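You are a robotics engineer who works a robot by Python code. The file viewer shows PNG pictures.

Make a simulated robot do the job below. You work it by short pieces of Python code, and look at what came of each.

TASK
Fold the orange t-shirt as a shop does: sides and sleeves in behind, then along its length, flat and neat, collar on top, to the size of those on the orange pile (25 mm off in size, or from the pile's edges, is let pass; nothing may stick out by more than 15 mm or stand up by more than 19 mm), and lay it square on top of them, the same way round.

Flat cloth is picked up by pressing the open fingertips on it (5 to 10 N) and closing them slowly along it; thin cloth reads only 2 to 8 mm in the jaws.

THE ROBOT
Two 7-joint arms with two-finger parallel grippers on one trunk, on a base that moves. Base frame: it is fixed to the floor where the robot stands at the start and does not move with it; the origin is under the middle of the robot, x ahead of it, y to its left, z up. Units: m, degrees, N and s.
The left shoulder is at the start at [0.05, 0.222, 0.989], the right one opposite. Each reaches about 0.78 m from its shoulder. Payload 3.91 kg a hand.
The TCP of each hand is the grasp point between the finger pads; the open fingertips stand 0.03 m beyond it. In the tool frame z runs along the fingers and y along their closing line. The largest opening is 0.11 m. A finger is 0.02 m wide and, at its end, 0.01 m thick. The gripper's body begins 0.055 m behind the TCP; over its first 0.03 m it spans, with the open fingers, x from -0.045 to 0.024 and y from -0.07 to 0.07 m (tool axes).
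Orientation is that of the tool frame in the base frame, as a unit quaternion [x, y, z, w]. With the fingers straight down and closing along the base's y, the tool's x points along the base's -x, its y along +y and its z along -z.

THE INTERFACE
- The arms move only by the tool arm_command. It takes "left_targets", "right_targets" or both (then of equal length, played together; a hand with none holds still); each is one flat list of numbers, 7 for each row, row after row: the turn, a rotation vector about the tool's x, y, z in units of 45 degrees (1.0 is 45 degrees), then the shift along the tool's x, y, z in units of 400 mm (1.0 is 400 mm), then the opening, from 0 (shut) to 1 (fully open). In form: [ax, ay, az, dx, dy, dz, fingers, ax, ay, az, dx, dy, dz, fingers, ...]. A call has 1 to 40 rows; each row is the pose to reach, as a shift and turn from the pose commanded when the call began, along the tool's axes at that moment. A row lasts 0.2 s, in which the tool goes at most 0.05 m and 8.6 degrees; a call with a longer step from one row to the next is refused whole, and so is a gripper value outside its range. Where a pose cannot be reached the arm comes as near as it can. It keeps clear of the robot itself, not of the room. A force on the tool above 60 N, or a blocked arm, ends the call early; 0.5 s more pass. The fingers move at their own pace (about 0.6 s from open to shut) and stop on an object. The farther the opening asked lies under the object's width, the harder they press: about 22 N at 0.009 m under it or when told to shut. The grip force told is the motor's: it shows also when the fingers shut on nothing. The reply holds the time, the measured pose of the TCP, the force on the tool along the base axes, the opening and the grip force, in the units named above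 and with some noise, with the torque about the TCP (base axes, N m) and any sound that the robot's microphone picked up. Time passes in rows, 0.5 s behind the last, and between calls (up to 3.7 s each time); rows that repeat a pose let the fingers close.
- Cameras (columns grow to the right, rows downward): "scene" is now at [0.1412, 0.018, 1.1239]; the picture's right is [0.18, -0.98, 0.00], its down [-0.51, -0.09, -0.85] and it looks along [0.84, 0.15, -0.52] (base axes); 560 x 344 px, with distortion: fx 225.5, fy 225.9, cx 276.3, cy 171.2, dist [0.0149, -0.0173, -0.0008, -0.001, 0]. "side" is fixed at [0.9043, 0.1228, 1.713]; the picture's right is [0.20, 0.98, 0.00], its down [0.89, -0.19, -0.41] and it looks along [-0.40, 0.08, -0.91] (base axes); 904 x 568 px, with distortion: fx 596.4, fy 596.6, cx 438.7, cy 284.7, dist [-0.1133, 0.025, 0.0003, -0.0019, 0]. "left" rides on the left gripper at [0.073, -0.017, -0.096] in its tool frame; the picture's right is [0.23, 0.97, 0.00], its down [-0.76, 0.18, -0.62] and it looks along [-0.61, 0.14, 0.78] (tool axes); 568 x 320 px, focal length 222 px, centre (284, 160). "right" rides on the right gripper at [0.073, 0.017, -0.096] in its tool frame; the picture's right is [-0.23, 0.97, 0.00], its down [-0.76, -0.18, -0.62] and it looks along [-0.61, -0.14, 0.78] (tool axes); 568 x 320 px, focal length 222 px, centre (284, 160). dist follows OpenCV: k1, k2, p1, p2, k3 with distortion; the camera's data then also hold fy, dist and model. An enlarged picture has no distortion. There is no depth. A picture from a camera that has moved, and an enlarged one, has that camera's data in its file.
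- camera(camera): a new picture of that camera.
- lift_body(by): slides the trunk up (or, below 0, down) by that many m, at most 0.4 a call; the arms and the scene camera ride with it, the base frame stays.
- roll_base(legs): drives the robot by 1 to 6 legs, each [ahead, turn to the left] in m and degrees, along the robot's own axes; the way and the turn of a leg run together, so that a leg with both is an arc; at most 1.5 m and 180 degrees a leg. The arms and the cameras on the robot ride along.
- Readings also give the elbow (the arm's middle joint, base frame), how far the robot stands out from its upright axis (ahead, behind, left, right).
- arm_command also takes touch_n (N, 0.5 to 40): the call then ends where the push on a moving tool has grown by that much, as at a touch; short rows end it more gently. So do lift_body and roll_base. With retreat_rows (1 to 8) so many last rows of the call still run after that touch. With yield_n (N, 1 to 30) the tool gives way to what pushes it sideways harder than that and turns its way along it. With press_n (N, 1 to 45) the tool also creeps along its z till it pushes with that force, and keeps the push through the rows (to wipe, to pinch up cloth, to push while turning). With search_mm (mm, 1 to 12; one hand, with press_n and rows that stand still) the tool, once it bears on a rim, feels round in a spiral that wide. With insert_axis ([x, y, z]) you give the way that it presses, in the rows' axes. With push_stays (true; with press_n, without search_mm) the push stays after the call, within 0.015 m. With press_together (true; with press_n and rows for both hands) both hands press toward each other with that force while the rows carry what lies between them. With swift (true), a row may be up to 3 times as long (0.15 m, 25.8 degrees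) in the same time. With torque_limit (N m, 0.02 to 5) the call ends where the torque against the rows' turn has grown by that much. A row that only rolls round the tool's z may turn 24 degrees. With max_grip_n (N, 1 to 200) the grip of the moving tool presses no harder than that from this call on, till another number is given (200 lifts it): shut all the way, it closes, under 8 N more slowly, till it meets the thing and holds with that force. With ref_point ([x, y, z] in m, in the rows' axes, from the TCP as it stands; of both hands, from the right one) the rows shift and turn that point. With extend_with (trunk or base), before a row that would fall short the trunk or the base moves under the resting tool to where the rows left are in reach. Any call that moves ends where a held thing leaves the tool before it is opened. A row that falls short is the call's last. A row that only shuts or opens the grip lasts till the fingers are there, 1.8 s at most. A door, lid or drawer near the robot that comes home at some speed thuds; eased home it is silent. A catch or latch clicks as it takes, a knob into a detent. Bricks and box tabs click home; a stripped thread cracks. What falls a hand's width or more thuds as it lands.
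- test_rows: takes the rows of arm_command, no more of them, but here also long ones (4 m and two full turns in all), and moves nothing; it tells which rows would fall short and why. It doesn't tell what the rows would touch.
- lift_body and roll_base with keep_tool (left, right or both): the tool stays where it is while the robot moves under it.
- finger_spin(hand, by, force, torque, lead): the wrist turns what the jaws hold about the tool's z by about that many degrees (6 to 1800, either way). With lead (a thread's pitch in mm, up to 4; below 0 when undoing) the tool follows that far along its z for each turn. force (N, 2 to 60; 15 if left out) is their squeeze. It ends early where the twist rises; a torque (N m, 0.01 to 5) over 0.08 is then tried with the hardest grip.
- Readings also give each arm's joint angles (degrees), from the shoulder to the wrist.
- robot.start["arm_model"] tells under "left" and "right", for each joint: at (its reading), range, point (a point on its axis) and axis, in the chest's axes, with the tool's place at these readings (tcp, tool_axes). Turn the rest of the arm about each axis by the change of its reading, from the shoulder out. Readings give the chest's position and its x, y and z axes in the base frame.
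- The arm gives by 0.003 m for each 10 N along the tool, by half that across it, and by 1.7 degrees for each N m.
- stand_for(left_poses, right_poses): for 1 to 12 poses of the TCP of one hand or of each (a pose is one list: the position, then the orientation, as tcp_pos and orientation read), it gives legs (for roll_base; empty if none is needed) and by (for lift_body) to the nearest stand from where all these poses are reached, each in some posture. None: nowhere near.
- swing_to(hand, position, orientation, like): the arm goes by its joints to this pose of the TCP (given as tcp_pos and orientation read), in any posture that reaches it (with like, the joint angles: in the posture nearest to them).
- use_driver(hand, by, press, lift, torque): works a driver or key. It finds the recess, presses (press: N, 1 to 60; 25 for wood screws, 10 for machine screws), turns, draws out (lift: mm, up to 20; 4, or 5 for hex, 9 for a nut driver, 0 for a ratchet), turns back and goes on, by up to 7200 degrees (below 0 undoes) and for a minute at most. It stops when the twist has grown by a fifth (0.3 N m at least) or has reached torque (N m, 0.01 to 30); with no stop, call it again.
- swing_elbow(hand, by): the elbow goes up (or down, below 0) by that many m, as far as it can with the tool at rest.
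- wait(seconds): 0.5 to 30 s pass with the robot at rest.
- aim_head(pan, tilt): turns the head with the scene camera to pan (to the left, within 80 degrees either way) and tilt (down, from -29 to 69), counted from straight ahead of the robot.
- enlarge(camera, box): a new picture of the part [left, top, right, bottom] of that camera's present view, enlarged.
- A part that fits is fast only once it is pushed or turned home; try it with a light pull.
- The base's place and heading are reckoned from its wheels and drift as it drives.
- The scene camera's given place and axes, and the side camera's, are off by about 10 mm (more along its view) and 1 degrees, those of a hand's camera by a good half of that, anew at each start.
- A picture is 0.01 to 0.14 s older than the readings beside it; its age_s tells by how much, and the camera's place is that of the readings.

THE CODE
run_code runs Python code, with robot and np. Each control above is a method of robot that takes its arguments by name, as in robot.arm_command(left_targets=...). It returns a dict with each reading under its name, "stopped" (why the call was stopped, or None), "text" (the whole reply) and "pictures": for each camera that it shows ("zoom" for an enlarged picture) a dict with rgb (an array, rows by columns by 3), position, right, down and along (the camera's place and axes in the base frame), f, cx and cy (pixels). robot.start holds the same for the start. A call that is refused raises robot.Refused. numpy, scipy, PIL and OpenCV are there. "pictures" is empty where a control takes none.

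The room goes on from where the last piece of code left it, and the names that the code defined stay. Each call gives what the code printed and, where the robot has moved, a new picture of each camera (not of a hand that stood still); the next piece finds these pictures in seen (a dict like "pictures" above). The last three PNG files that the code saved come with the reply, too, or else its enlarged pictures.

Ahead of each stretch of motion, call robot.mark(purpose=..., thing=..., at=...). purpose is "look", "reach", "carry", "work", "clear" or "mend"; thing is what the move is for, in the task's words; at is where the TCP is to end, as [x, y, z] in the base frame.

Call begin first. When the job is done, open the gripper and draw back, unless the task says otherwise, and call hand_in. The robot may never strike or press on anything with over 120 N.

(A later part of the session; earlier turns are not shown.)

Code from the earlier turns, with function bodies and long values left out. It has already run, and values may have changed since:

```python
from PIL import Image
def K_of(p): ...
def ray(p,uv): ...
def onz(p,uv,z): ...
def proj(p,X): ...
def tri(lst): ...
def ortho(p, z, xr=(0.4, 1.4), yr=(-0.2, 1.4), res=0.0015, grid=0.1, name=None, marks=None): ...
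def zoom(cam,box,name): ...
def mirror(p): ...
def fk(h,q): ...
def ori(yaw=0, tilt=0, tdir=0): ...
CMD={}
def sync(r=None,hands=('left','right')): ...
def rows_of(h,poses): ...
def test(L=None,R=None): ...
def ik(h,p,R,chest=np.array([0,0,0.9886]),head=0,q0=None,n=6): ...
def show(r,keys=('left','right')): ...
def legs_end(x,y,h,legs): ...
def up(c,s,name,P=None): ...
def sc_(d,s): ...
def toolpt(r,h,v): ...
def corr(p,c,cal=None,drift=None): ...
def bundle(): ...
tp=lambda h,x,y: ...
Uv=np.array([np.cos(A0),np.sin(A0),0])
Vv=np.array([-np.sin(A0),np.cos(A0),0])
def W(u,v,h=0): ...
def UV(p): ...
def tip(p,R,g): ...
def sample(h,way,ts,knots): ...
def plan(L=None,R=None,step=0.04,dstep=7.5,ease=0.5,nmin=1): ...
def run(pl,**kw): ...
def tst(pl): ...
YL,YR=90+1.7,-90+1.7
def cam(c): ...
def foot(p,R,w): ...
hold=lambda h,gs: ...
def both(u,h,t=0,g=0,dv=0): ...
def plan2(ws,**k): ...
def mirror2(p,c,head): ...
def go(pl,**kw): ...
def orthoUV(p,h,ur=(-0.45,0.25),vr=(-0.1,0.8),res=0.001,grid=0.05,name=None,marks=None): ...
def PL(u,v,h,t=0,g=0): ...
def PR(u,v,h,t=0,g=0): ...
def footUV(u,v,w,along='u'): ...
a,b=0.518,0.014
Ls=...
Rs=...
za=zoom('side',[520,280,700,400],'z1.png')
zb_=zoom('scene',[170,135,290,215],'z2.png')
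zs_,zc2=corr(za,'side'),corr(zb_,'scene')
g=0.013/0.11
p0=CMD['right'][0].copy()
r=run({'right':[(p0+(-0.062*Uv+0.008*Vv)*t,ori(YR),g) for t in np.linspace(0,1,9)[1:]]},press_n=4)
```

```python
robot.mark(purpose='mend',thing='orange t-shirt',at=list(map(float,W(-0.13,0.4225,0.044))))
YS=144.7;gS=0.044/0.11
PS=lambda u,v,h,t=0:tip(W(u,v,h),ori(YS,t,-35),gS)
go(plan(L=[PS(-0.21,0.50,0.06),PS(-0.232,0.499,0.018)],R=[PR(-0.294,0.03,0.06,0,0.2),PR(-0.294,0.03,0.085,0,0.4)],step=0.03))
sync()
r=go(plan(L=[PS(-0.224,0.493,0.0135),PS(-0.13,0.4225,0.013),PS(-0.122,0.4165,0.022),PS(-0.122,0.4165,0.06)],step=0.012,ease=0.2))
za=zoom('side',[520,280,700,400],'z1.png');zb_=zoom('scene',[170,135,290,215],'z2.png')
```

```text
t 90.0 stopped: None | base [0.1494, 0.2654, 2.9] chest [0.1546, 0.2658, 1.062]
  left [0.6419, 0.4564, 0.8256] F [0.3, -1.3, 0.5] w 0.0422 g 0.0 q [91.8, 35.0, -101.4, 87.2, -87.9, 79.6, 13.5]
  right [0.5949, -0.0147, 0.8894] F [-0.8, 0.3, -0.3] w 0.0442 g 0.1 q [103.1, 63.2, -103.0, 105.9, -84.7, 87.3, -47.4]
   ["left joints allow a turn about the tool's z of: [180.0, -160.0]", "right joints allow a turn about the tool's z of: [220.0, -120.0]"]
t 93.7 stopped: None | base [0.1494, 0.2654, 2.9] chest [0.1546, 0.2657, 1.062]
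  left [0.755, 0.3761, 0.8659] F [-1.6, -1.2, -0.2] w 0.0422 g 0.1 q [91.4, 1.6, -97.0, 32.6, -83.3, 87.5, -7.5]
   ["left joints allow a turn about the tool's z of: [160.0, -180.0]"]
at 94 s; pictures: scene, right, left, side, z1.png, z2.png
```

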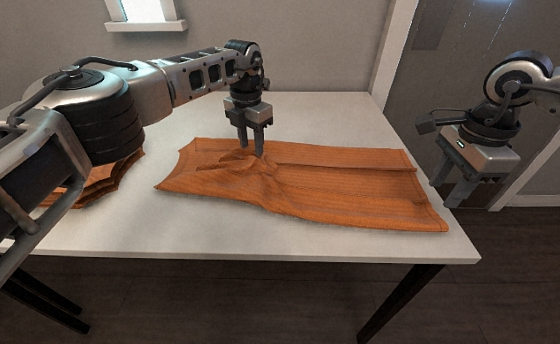

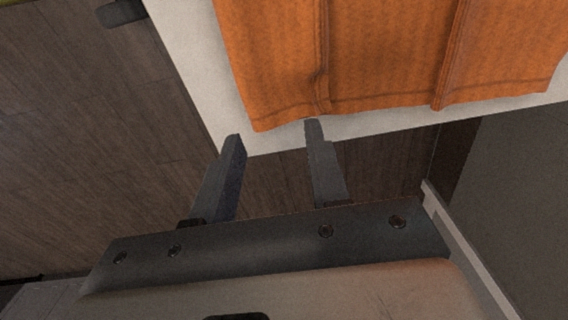

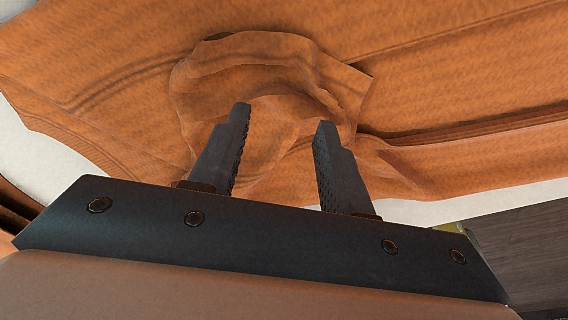

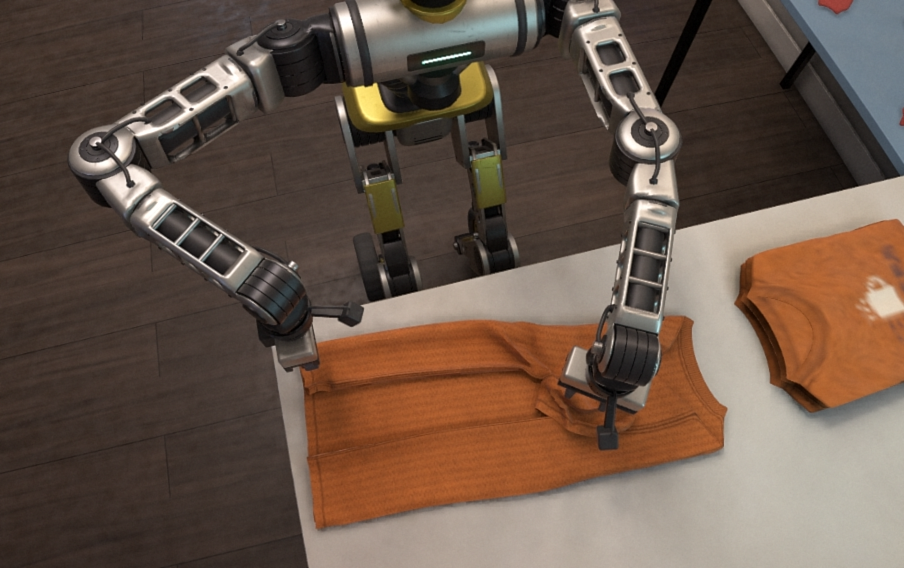

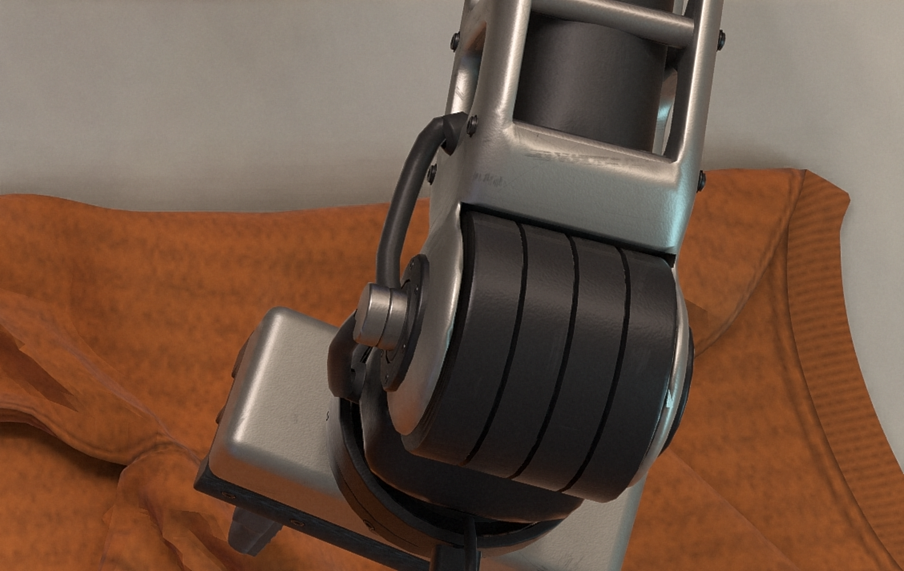

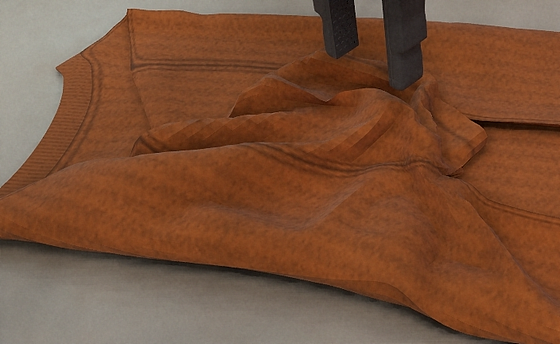

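```python
orthoUV(cam('side'),0.010,ur=(-0.42,0.1),name='o1.png',res=0.0008)
zb_=zoom('scene',[140,120,320,230],'z2.png');Image.fromarray(zb_['rgb']).resize((1120,688),Image.BICUBIC).save('z2.png')
zl=zoom('left',[120,0,440,200],'z3.png');Image.fromarray(zl['rgb']).resize((1136,640),Image.BICUBIC).save('z3.png')
```

```text
at 94 s; pictures: o1.png, z2.png, z3.png
```

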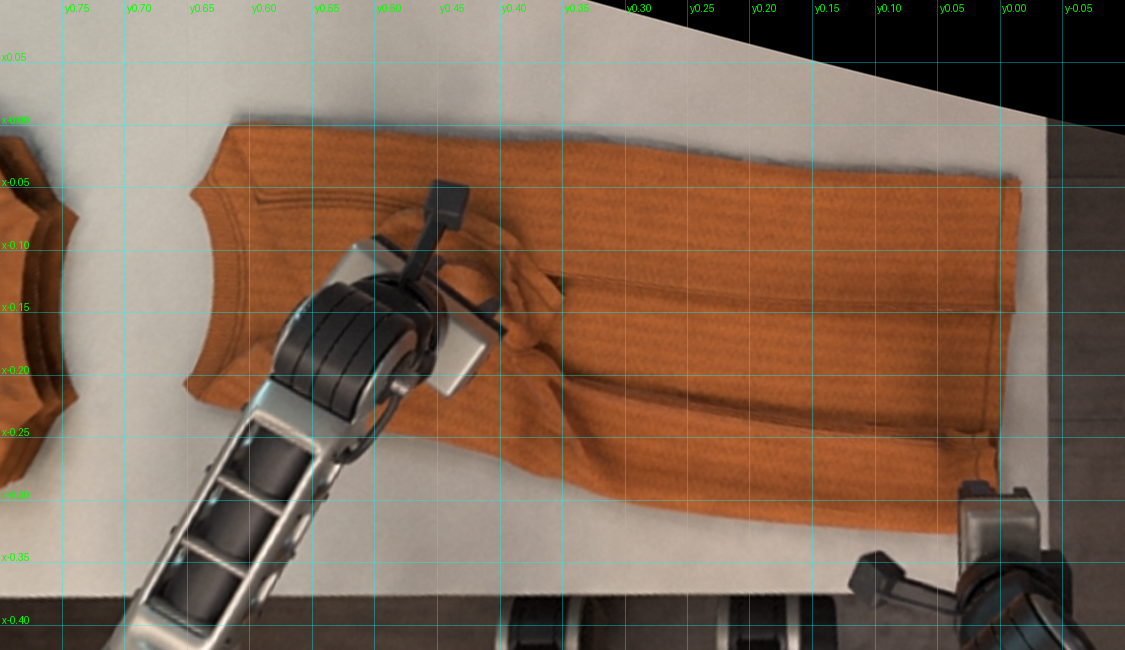

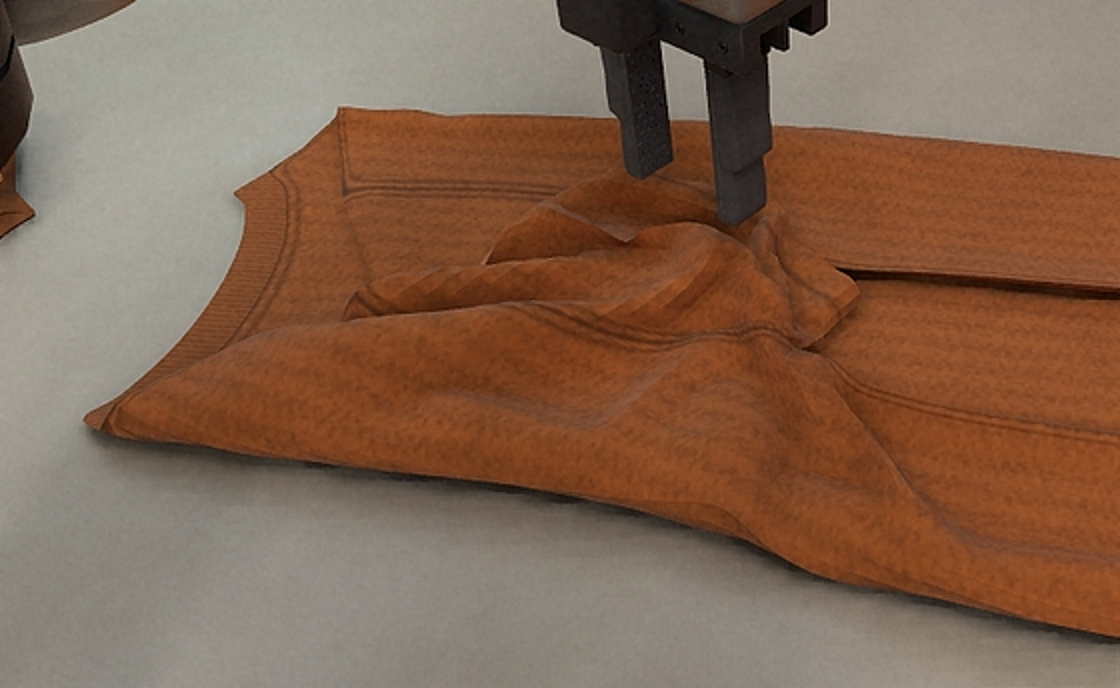

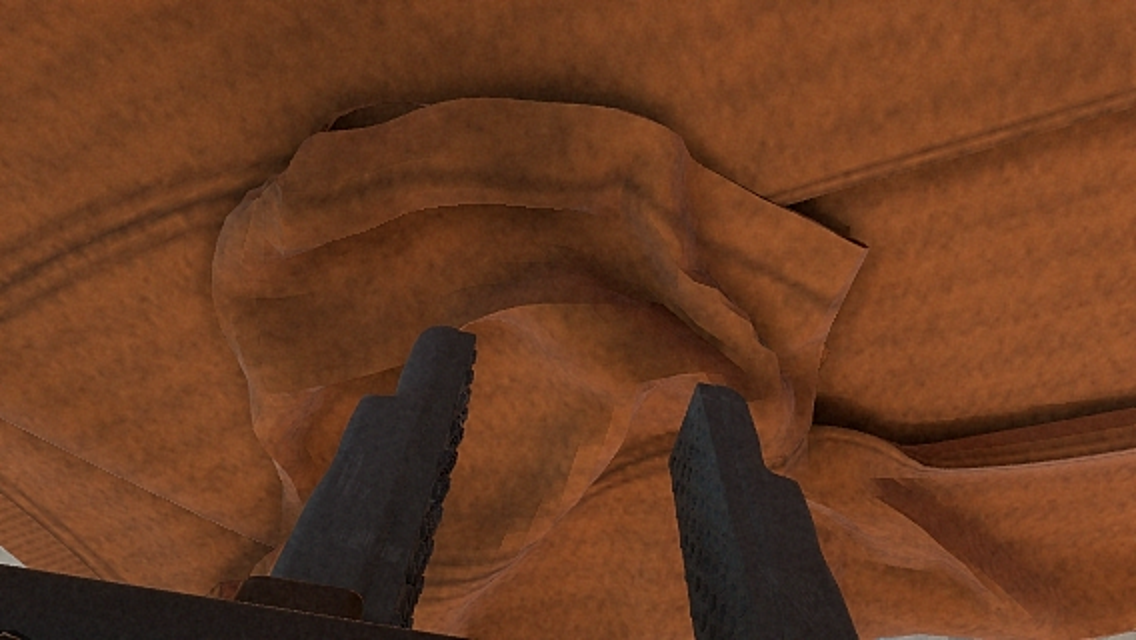

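```python
robot.mark(purpose='mend',thing='orange t-shirt',at=list(map(float,W(-0.05,0.005,0.04))))
r=robot.roll_base(legs=[[0.165,0]]);show(r);sync(r)
print('base',UV(r['chest position']))
def QL(u,v,h,t=0,g=0,y=0): return tip(W(u,v,h),ori(YL+y,t,1.7+y),g)
def QR(u,v,h,t=0,g=0,y=0): return tip(W(u,v,h),ori(YR+y,t,1.7+y),g)
G2=0.028/0.11
r=go(plan(L=[QL(0.02,0.50,0.07,0,G2,25),QL(-0.008,0.588,0.05,-8,G2,-3)],R=[QR(-0.085,0.018,0.07,-4,G2,-2),QR(-0.05,0.006,0.05,-8,G2,-4)],step=0.035))
orthoUV(cam('left'),0.008,ur=(-0.12,0.08),vr=(0.48,0.70),res=0.0004,grid=0.02,name='o1.png')
orthoUV(cam('right'),0.008,ur=(-0.16,0.04),vr=(-0.06,0.16),res=0.0004,grid=0.02,name='o2.png');
```

```text
t 95.5 stopped: None | base [0.3218, 0.2718, 2.8] chest [0.3195, 0.2737, 1.062]
  left [0.9201, 0.3826, 0.866] F [-0.7, -2.2, 0.7] w 0.0422 g 0.1 q [91.4, 1.7, -97.0, 32.7, -83.3, 87.5, -7.5]
  right [0.7591, -0.008, 0.8893] F [0.2, 0.8, -0.5] w 0.0442 g 0.1 q [103.1, 63.2, -103.0, 105.9, -84.7, 87.3, -47.4]
base [-0.5601  0.3265  0.285 ]
t 98.4 stopped: None | base [0.3197, 0.2773, 2.8] chest [0.32, 0.2737, 1.062]
  left [0.8666, 0.5511, 0.8568] F [2.0, -0.4, 0.5] w 0.0271 g 0.0 q [91.1, 30.1, -96.5, 55.6, -82.9, 93.2, -68.6]
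  right [0.8422, -0.0323, 0.8568] F [0.5, 0.1, 0.0] w 0.0271 g 0.0 q [95.7, 47.7, -103.0, 72.2, -79.7, 89.9, -61.5]
   ["left joints allow a turn about the tool's z of: [100.0, -240.0]", "right joints allow a turn about the tool's z of: [230.0, -110.0]"]
at 98 s; pictures: scene, right, left, side, o1.png, o2.png
```

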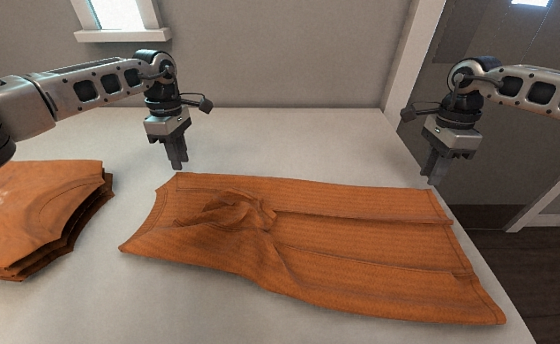

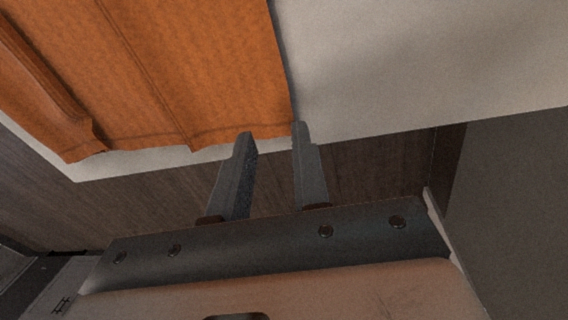

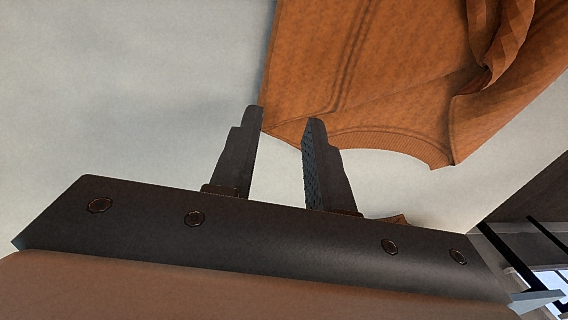

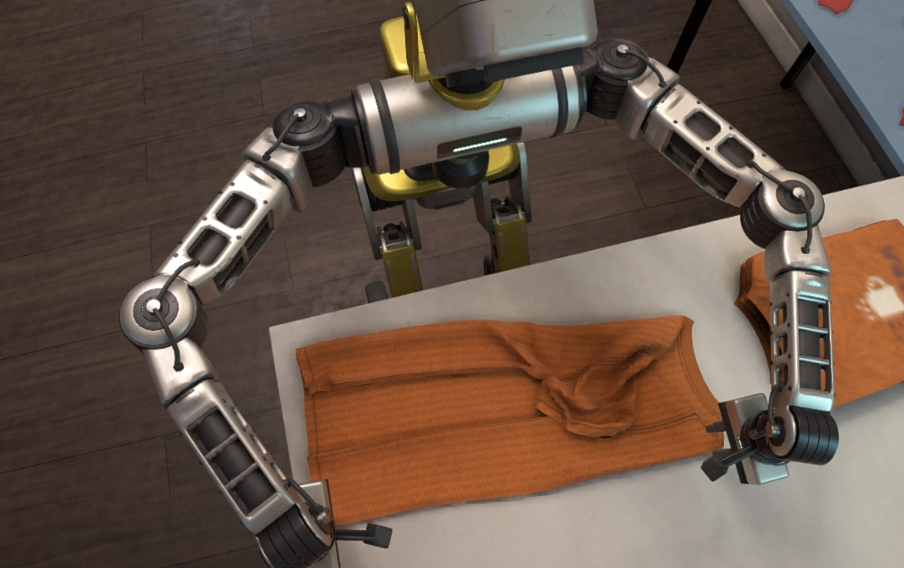

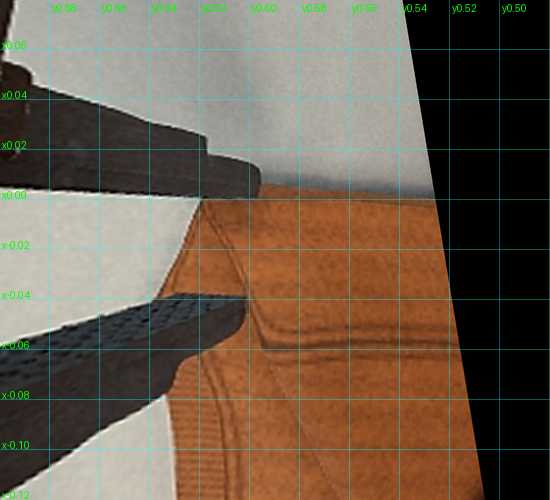

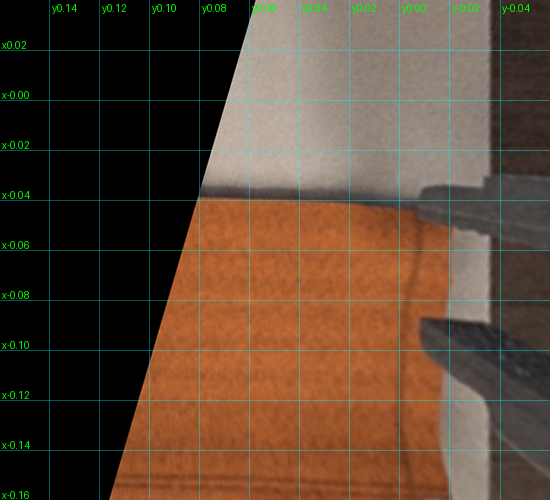

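```python
go(plan(L=[QL(-0.0055,0.591,0.014,-8,G2,-3)],R=[QR(-0.0525,0.002,0.014,-8,G2,-4)],step=0.02))
r=run({h:hold(h,[G2]*7) for h in('left','right')},press_n=7)
for h in('left','right'): print(UV(toolpt(r,h,[0,0,0.03])))
gs=list(np.array([0.022,0.016,0.008,0,0])/0.11)
r=run({h:hold(h,gs) for h in('left','right')},press_n=7)
zoom('left',[200,40,380,160],'z1.png');zoom('right',[180,50,360,170],'z2.png');zoom('side',[670,390,780,480],'z3.png');
```

```text
t 99.3 stopped: None | base [0.3198, 0.2773, 2.8] chest [0.32, 0.2738, 1.0621]
  left [0.869, 0.555, 0.8206] F [-0.5, -0.4, 1.8] w 0.0271 g 0.1 q [87.4, 29.2, -97.1, 53.0, -84.0, 89.6, -70.2]
  right [0.84, -0.036, 0.8215] F [-0.6, -0.2, -0.2] w 0.0271 g 0.0 q [91.8, 47.9, -103.6, 71.9, -81.1, 85.9, -62.1]
   ["left joints allow a turn about the tool's z of: [100.0, -240.0]", "right joints allow a turn about the tool's z of: [230.0, -110.0]"]
t 100.8 stopped: None | base [0.3197, 0.2773, 2.8] chest [0.3195, 0.2739, 1.0621]
  left [0.8673, 0.5547, 0.8128] F [-0.1, 0.1, 3.0] w 0.0271 g 0.0 q [86.6, 29.3, -97.2, 53.4, -84.3, 88.7, -70.0]
  right [0.8386, -0.0361, 0.8133] F [-0.2, 0.4, 7.2] w 0.0271 g 0.1 q [90.8, 48.2, -103.7, 72.4, -81.7, 84.5, -61.9]
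  synced left [-0.0028  0.0002 -0.0079]
  synced right [-0.002  -0.0004 -0.0074]
   ["left joints allow a turn about the tool's z of: [100.0, -240.0]", "right joints allow a turn about the tool's z of: [230.0, -110.0]"]
[-0.0084  0.5913  0.0061]
[-0.0544  0.0017  0.0066]
t 103.6 stopped: None | base [0.3197, 0.2773, 2.8] chest [0.319, 0.2738, 1.062]
  left [0.8672, 0.5547, 0.813] F [-0.9, -1.0, 6.0] w 0.005 g 13.8 q [86.5, 29.2, -97.1, 52.9, -84.1, 88.9, -70.4]
  right [0.8381, -0.0355, 0.8139] F [-1.3, 0.1, 7.4] w 0.004 g 22.0 q [90.8, 48.0, -103.5, 71.9, -81.3, 84.9, -62.1]
  synced left [-0.0001  0.      0.0002]
  synced right [-0.0005  0.0006  0.0006]
   ["left joints allow a turn about the tool's z of: [100.0, -240.0]", "right joints allow a turn about the tool's z of: [230.0, -110.0]"]
at 104 s; pictures: scene, right, left, side, z1.png, z2.png, z3.png
```

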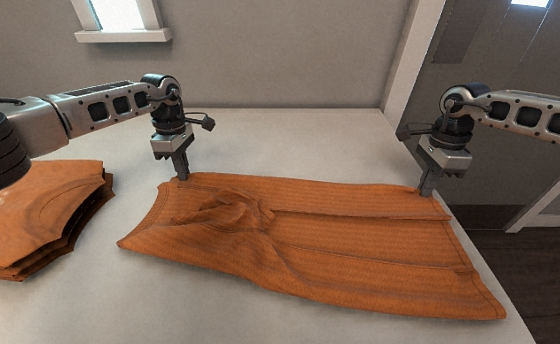

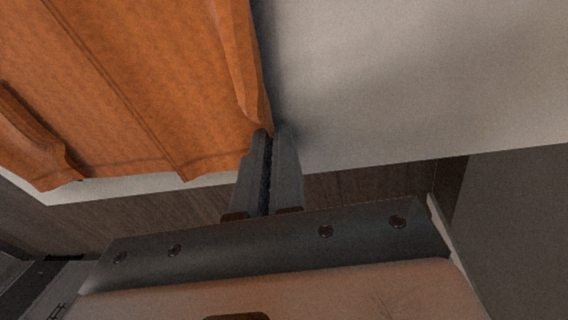

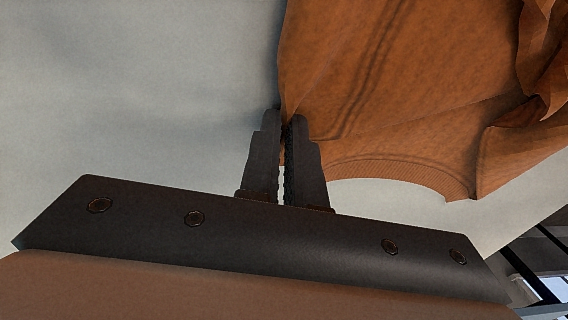

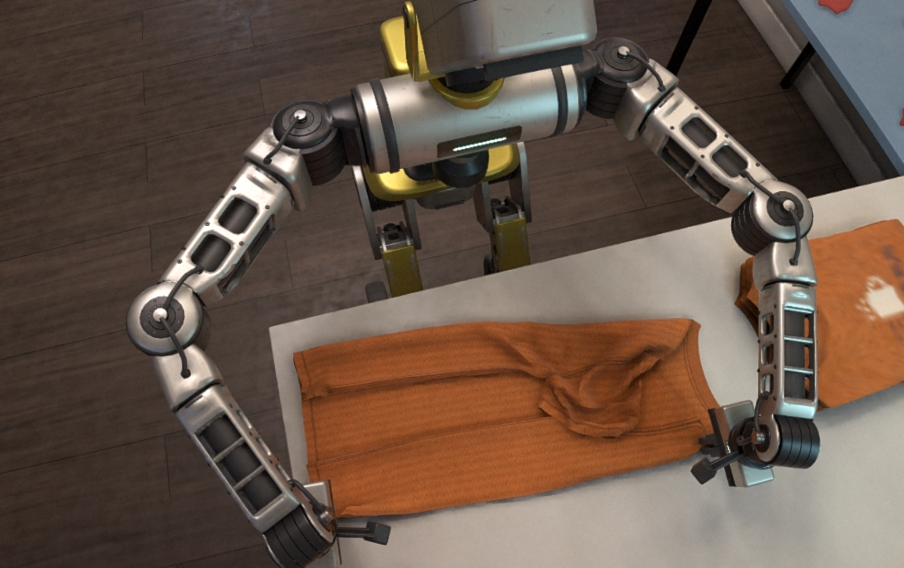

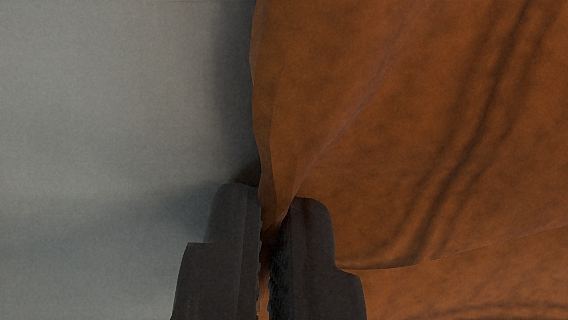

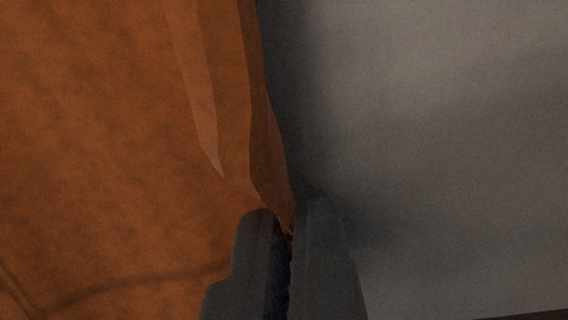

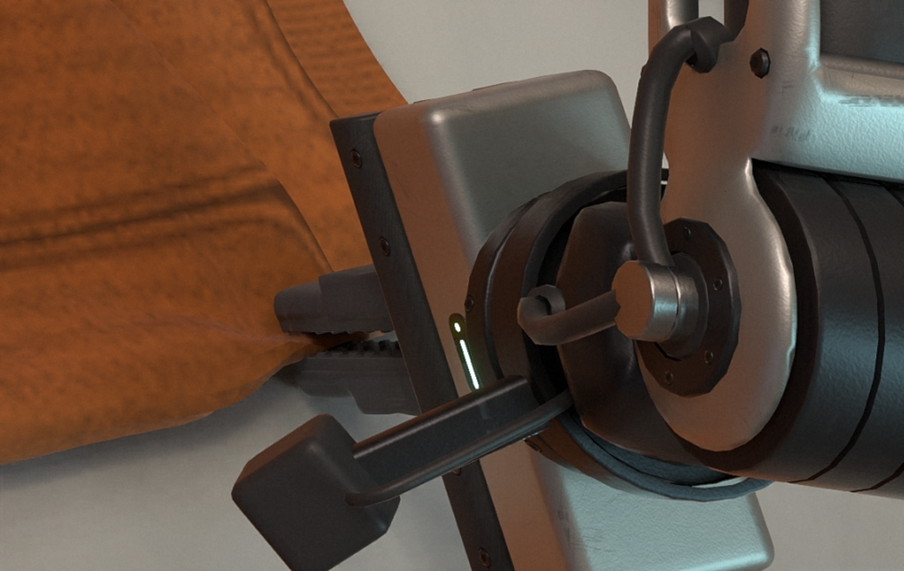

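```python
robot.mark(purpose='mend',thing='orange t-shirt',at=list(map(float,W(-0.28,0.015,0.56))))
r=go(plan(L=[QL(-0.02,0.600,0.04,-5,0,-2),QL(-0.06,0.622,0.13,0,0,0)],R=[QR(-0.055,0.006,0.04,-5,0,-3),QR(-0.06,0.014,0.13,0,0,0)],step=0.02))
sync()
zoom('left',[200,40,380,160],'z1.png');zoom('right',[180,50,360,170],'z2.png');
```

```text
t 105.7 stopped: None | base [0.3198, 0.2773, 2.8] chest [0.3202, 0.2736, 1.062]
  left [0.8107, 0.5835, 0.9337] F [0.7, -0.9, -0.9] w 0.0046 g 13.0 q [99.5, 49.0, -92.7, 83.9, -84.6, 95.1, -56.3]
  right [0.8281, -0.024, 0.9331] F [-0.2, 1.5, -1.5] w 0.0036 g 21.9 q [103.2, 53.9, -97.9, 85.0, -82.5, 93.7, -58.3]
   ["left joints allow a turn about the tool's z of: [110.0, -230.0]", "right joints allow a turn about the tool's z of: [230.0, -110.0]"]
at 106 s; pictures: scene, right, left, side, z1.png, z2.png
```

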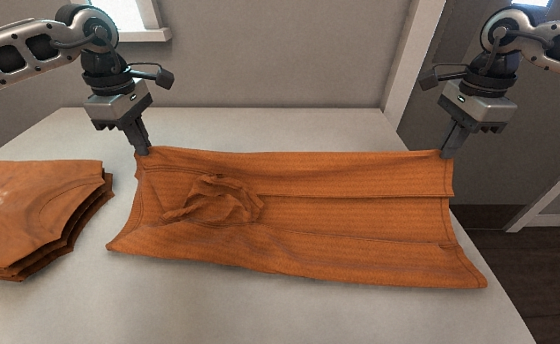

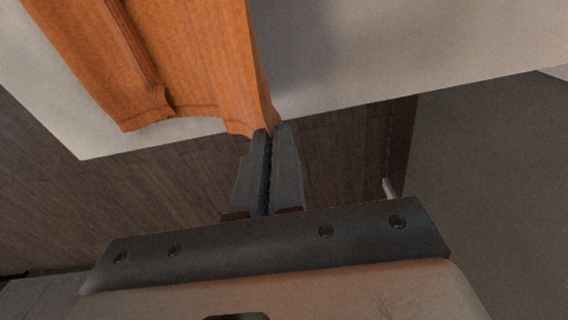

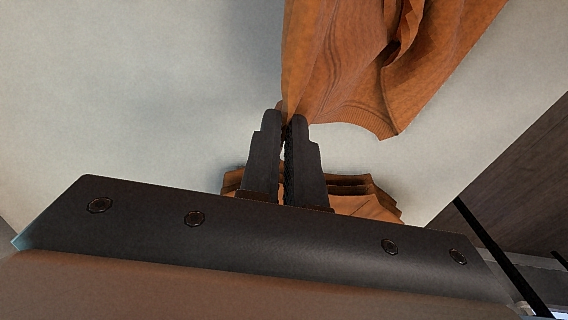

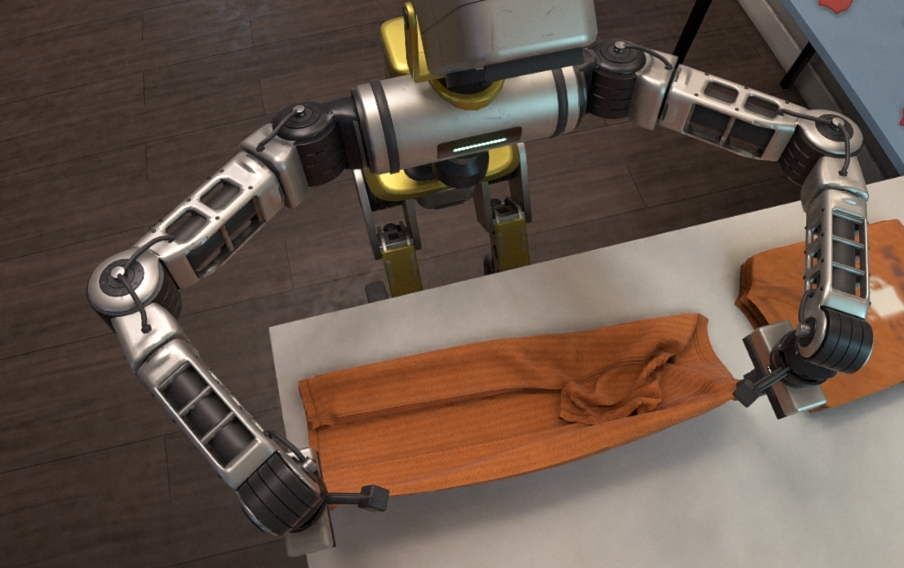

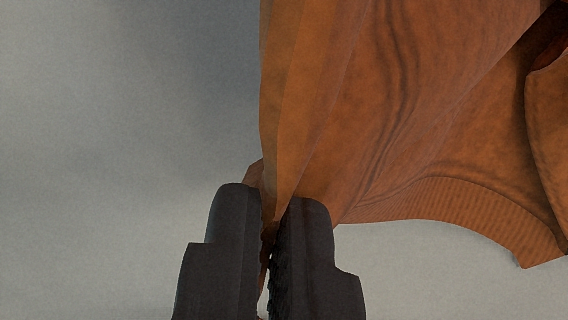

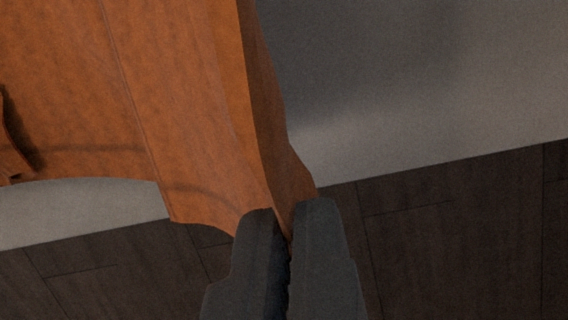

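```python
vL,vR=0.626,0.014
for t in (50,60):
    pl=plan2([both(-0.09,0.30,20),both(-0.17,0.47,t-8),both(-0.275,0.545,t)],step=0.03);tst(pl)
r=go(pl)
```

```text
right hand would fall short: row 19 (row 19: joint 1, 6 at its end (1 is at the shoulder); short by 0.005 m and 0.0 degrees; another posture of the arm reaches the last pose; with extend_with the robot looks for a place from which the rows are in reach)
every row is in reach
t 110.7 stopped: None | base [0.3197, 0.2773, 2.8] chest [0.3202, 0.2737, 1.0616]
  left [0.5685, 0.5817, 1.3368] F [1.1, -5.9, -0.5] w 0.004 g 22.0 q [150.7, 61.3, -62.5, 106.8, -80.1, 116.1, -42.2]
  right [0.5858, -0.0304, 1.3355] F [-0.4, 0.6, -1.3] w 0.0036 g 22.1 q [158.9, 65.1, -70.8, 106.8, -78.3, 115.0, -45.0]
   ["left joints allow a turn about the tool's z of: [130.0, -210.0]", "right joints allow a turn about the tool's z of: [210.0, -120.0]"]
at 111 s; pictures: scene, right, left, side
```

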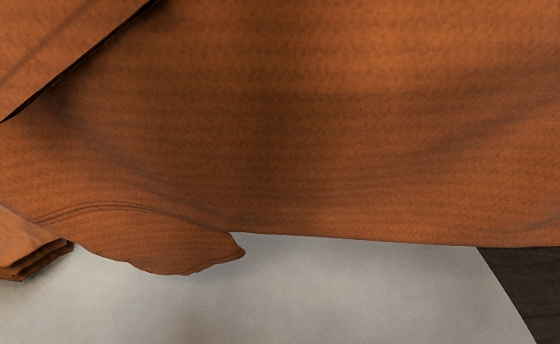

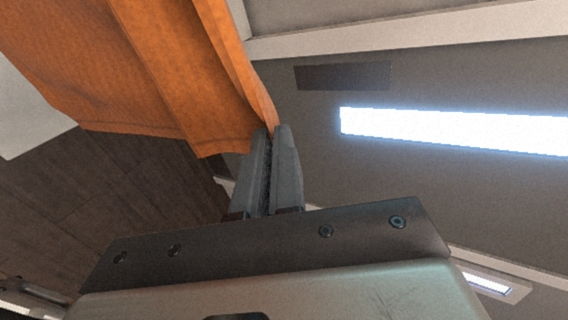

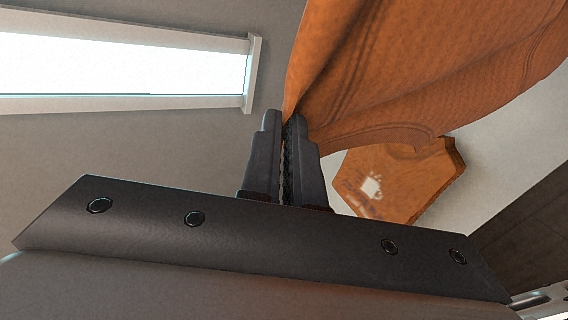

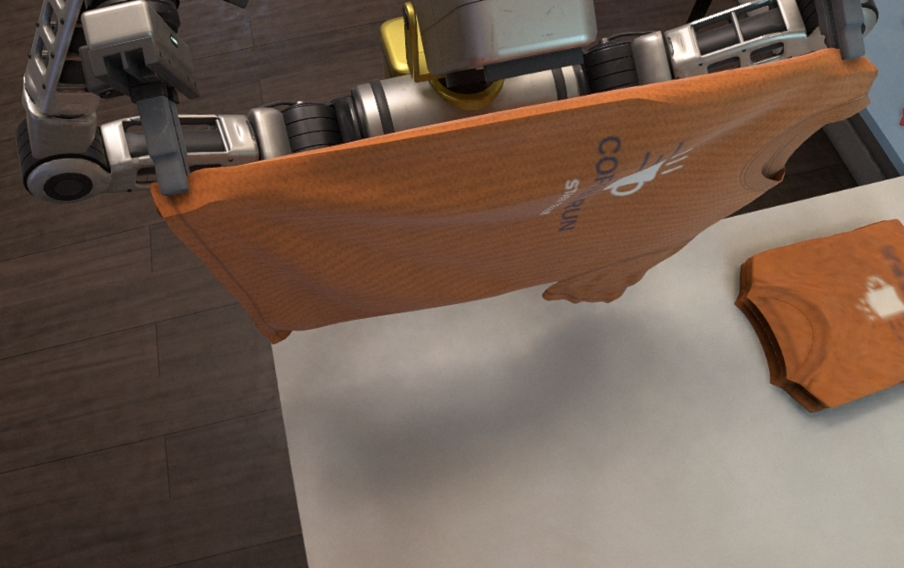

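```python
za=zoom('side',[520,230,700,330],'z1.png');zb_=zoom('scene',[90,200,270,300],'z2.png');Image.fromarray(zb_['rgb']).resize((1120,688),Image.BICUBIC).save('z2.png');zoom('side',[230,270,400,370],'z3.png');
```

```text
at 113 s; pictures: z1.png, z2.png, z3.png
```

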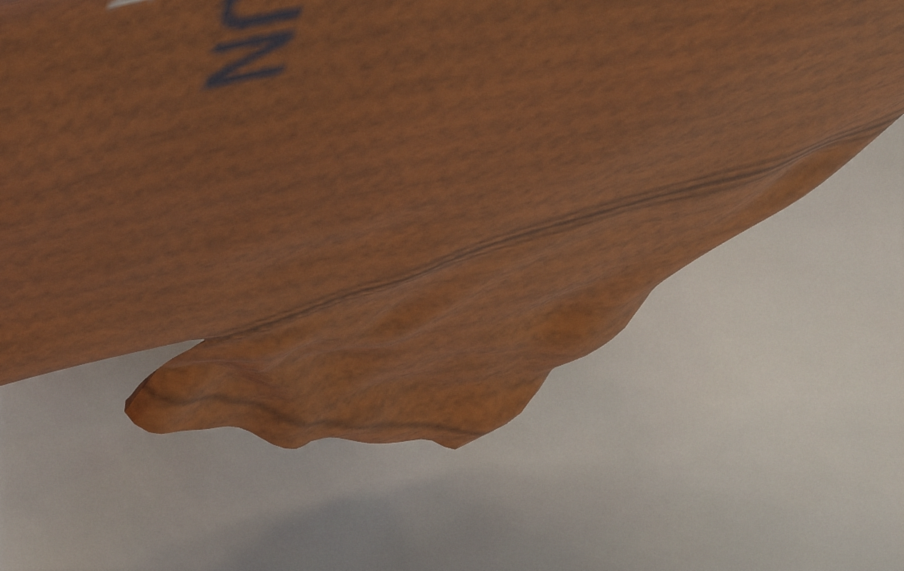

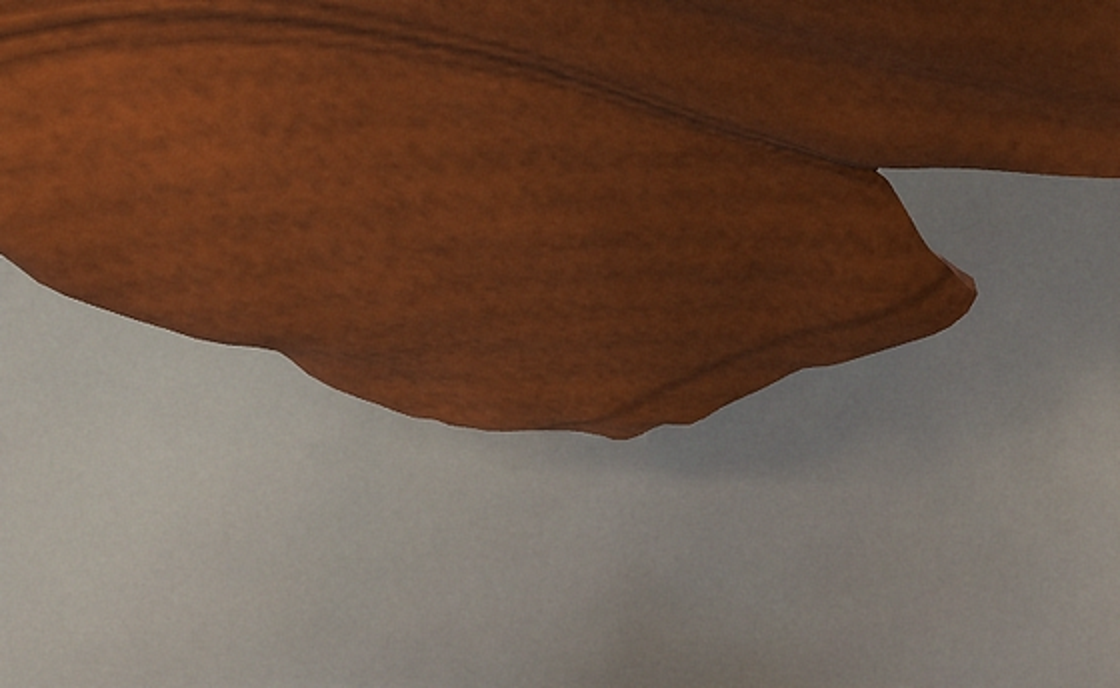

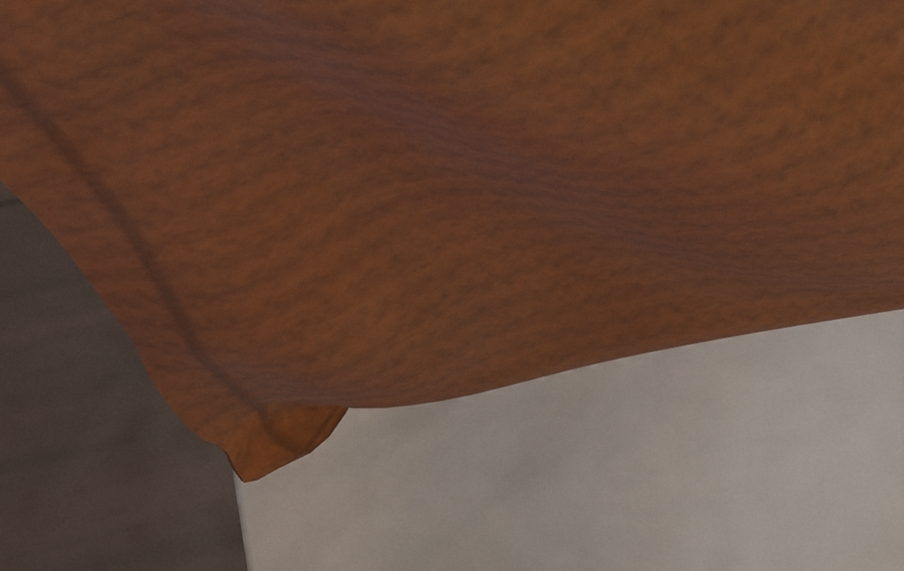

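```python
zs_,zc2=corr(za,'side'),corr(zb_,'scene')
for k,(p,q) in {'lower corner':((126,408),(976/2,293/2)),'armpit':((204,340),(877/2,170/2)),'tip':((455,448),(420/2,418/2))}.items():
    Xp,e=tri([(zs_,p),(zc2,q)]);print(k,UV(Xp),e)
r=robot.roll_base(legs=[[-0.15,0]]);show(r);sync(r)
for h in('left','right'): print(h,UV(toolpt(r,h,[0,0,0.03])))
print('base',UV(r['chest position']))
for t in(35,25): tst(plan2([both(-0.432,0.42,45),both(-0.432,0.30,t)],step=0.03))
```

```text
lower corner [-0.2604  0.3868  0.1209] [np.float64(0.0001), np.float64(0.0001)]
armpit [-0.2596  0.4026  0.1663] [np.float64(0.0001), np.float64(0.0001)]
tip [-0.253   0.5287  0.0403] [np.float64(0.0171), np.float64(0.0171)]
t 114.5 stopped: None | base [0.1683, 0.2663, 2.8] chest [0.1704, 0.267, 1.0616]
  left [0.4186, 0.5752, 1.3363] F [0.4, -5.2, 0.9] w 0.004 g 21.8 q [150.6, 61.4, -62.5, 106.9, -80.1, 116.0, -42.1]
  right [0.4365, -0.0368, 1.3354] F [-0.5, 1.0, -2.0] w 0.0036 g 21.6 q [158.8, 65.1, -70.8, 106.8, -78.3, 115.1, -44.9]
left [-0.4261  0.6249  0.5443]
right [-0.4263  0.0128  0.5435]
base [-0.7093  0.3242  0.2846]
every row is in reach
every row is in reach
at 115 s; pictures: scene, right, left, side
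```

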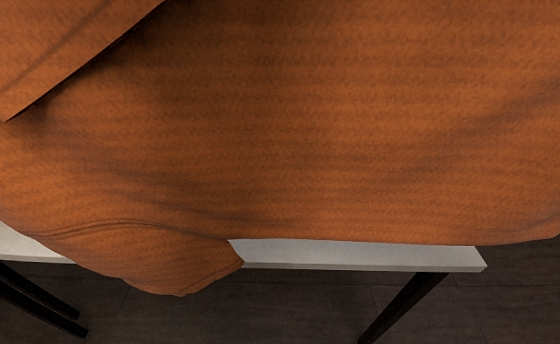

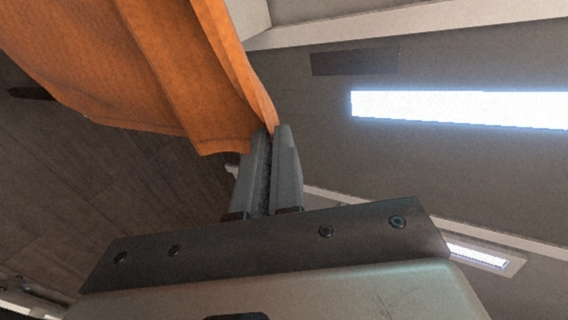

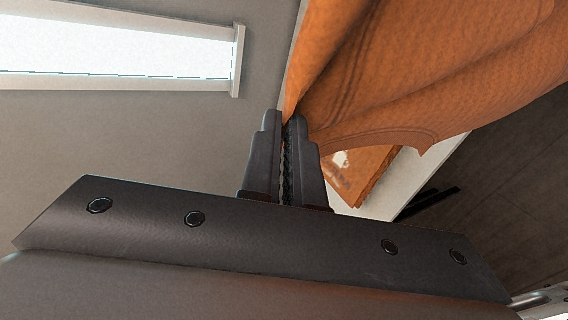

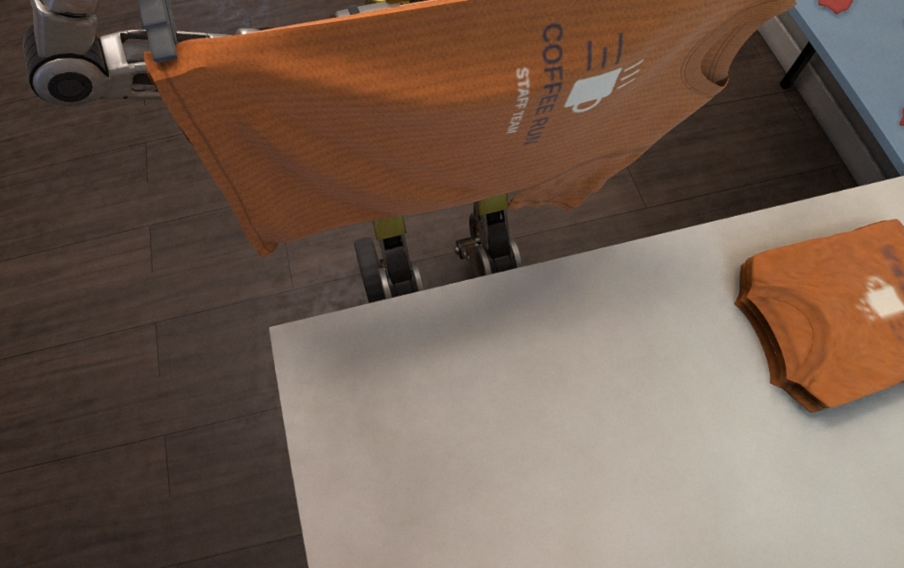

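```python
vL,vR=0.629,0.014
robot.mark(purpose='work',thing='orange t-shirt',at=list(map(float,W(-0.29,0.014,0.04))))
pl=plan2([both(-0.44,0.44,47),both(-0.43,0.315,25),both(-0.36,0.285,20),both(-0.2,0.278,20),both(-0.06,0.27,28)],step=0.028);print(len(pl['left']))
r=go(pl)
orthoUV(cam('side'),0.005,ur=(-0.42,0.1),name='o1.png',res=0.0008);orthoUV(cam('scene'),0.005,ur=(-0.42,0.1),name='o2.png',res=0.0008);
```

```text
26
t 121.0 stopped: None | base [0.1701, 0.2664, 2.5] chest [0.17, 0.267, 1.0621]
  left [0.7972, 0.5905, 1.073] F [0.8, -4.6, 0.8] w 0.004 g 21.6 q [110.5, 34.7, -92.1, 54.8, -90.9, 80.9, -70.6]
  right [0.8153, -0.0252, 1.0729] F [-2.2, 1.6, -1.3] w 0.0036 g 21.4 q [115.4, 38.8, -101.2, 57.9, -85.4, 78.2, -70.3]
   ["left joints allow a turn about the tool's z of: [100.0, -240.0]", "right joints allow a turn about the tool's z of: [240.0, -100.0]"]
at 121 s; pictures: scene, right, left, side, o1.png, o2.png
```

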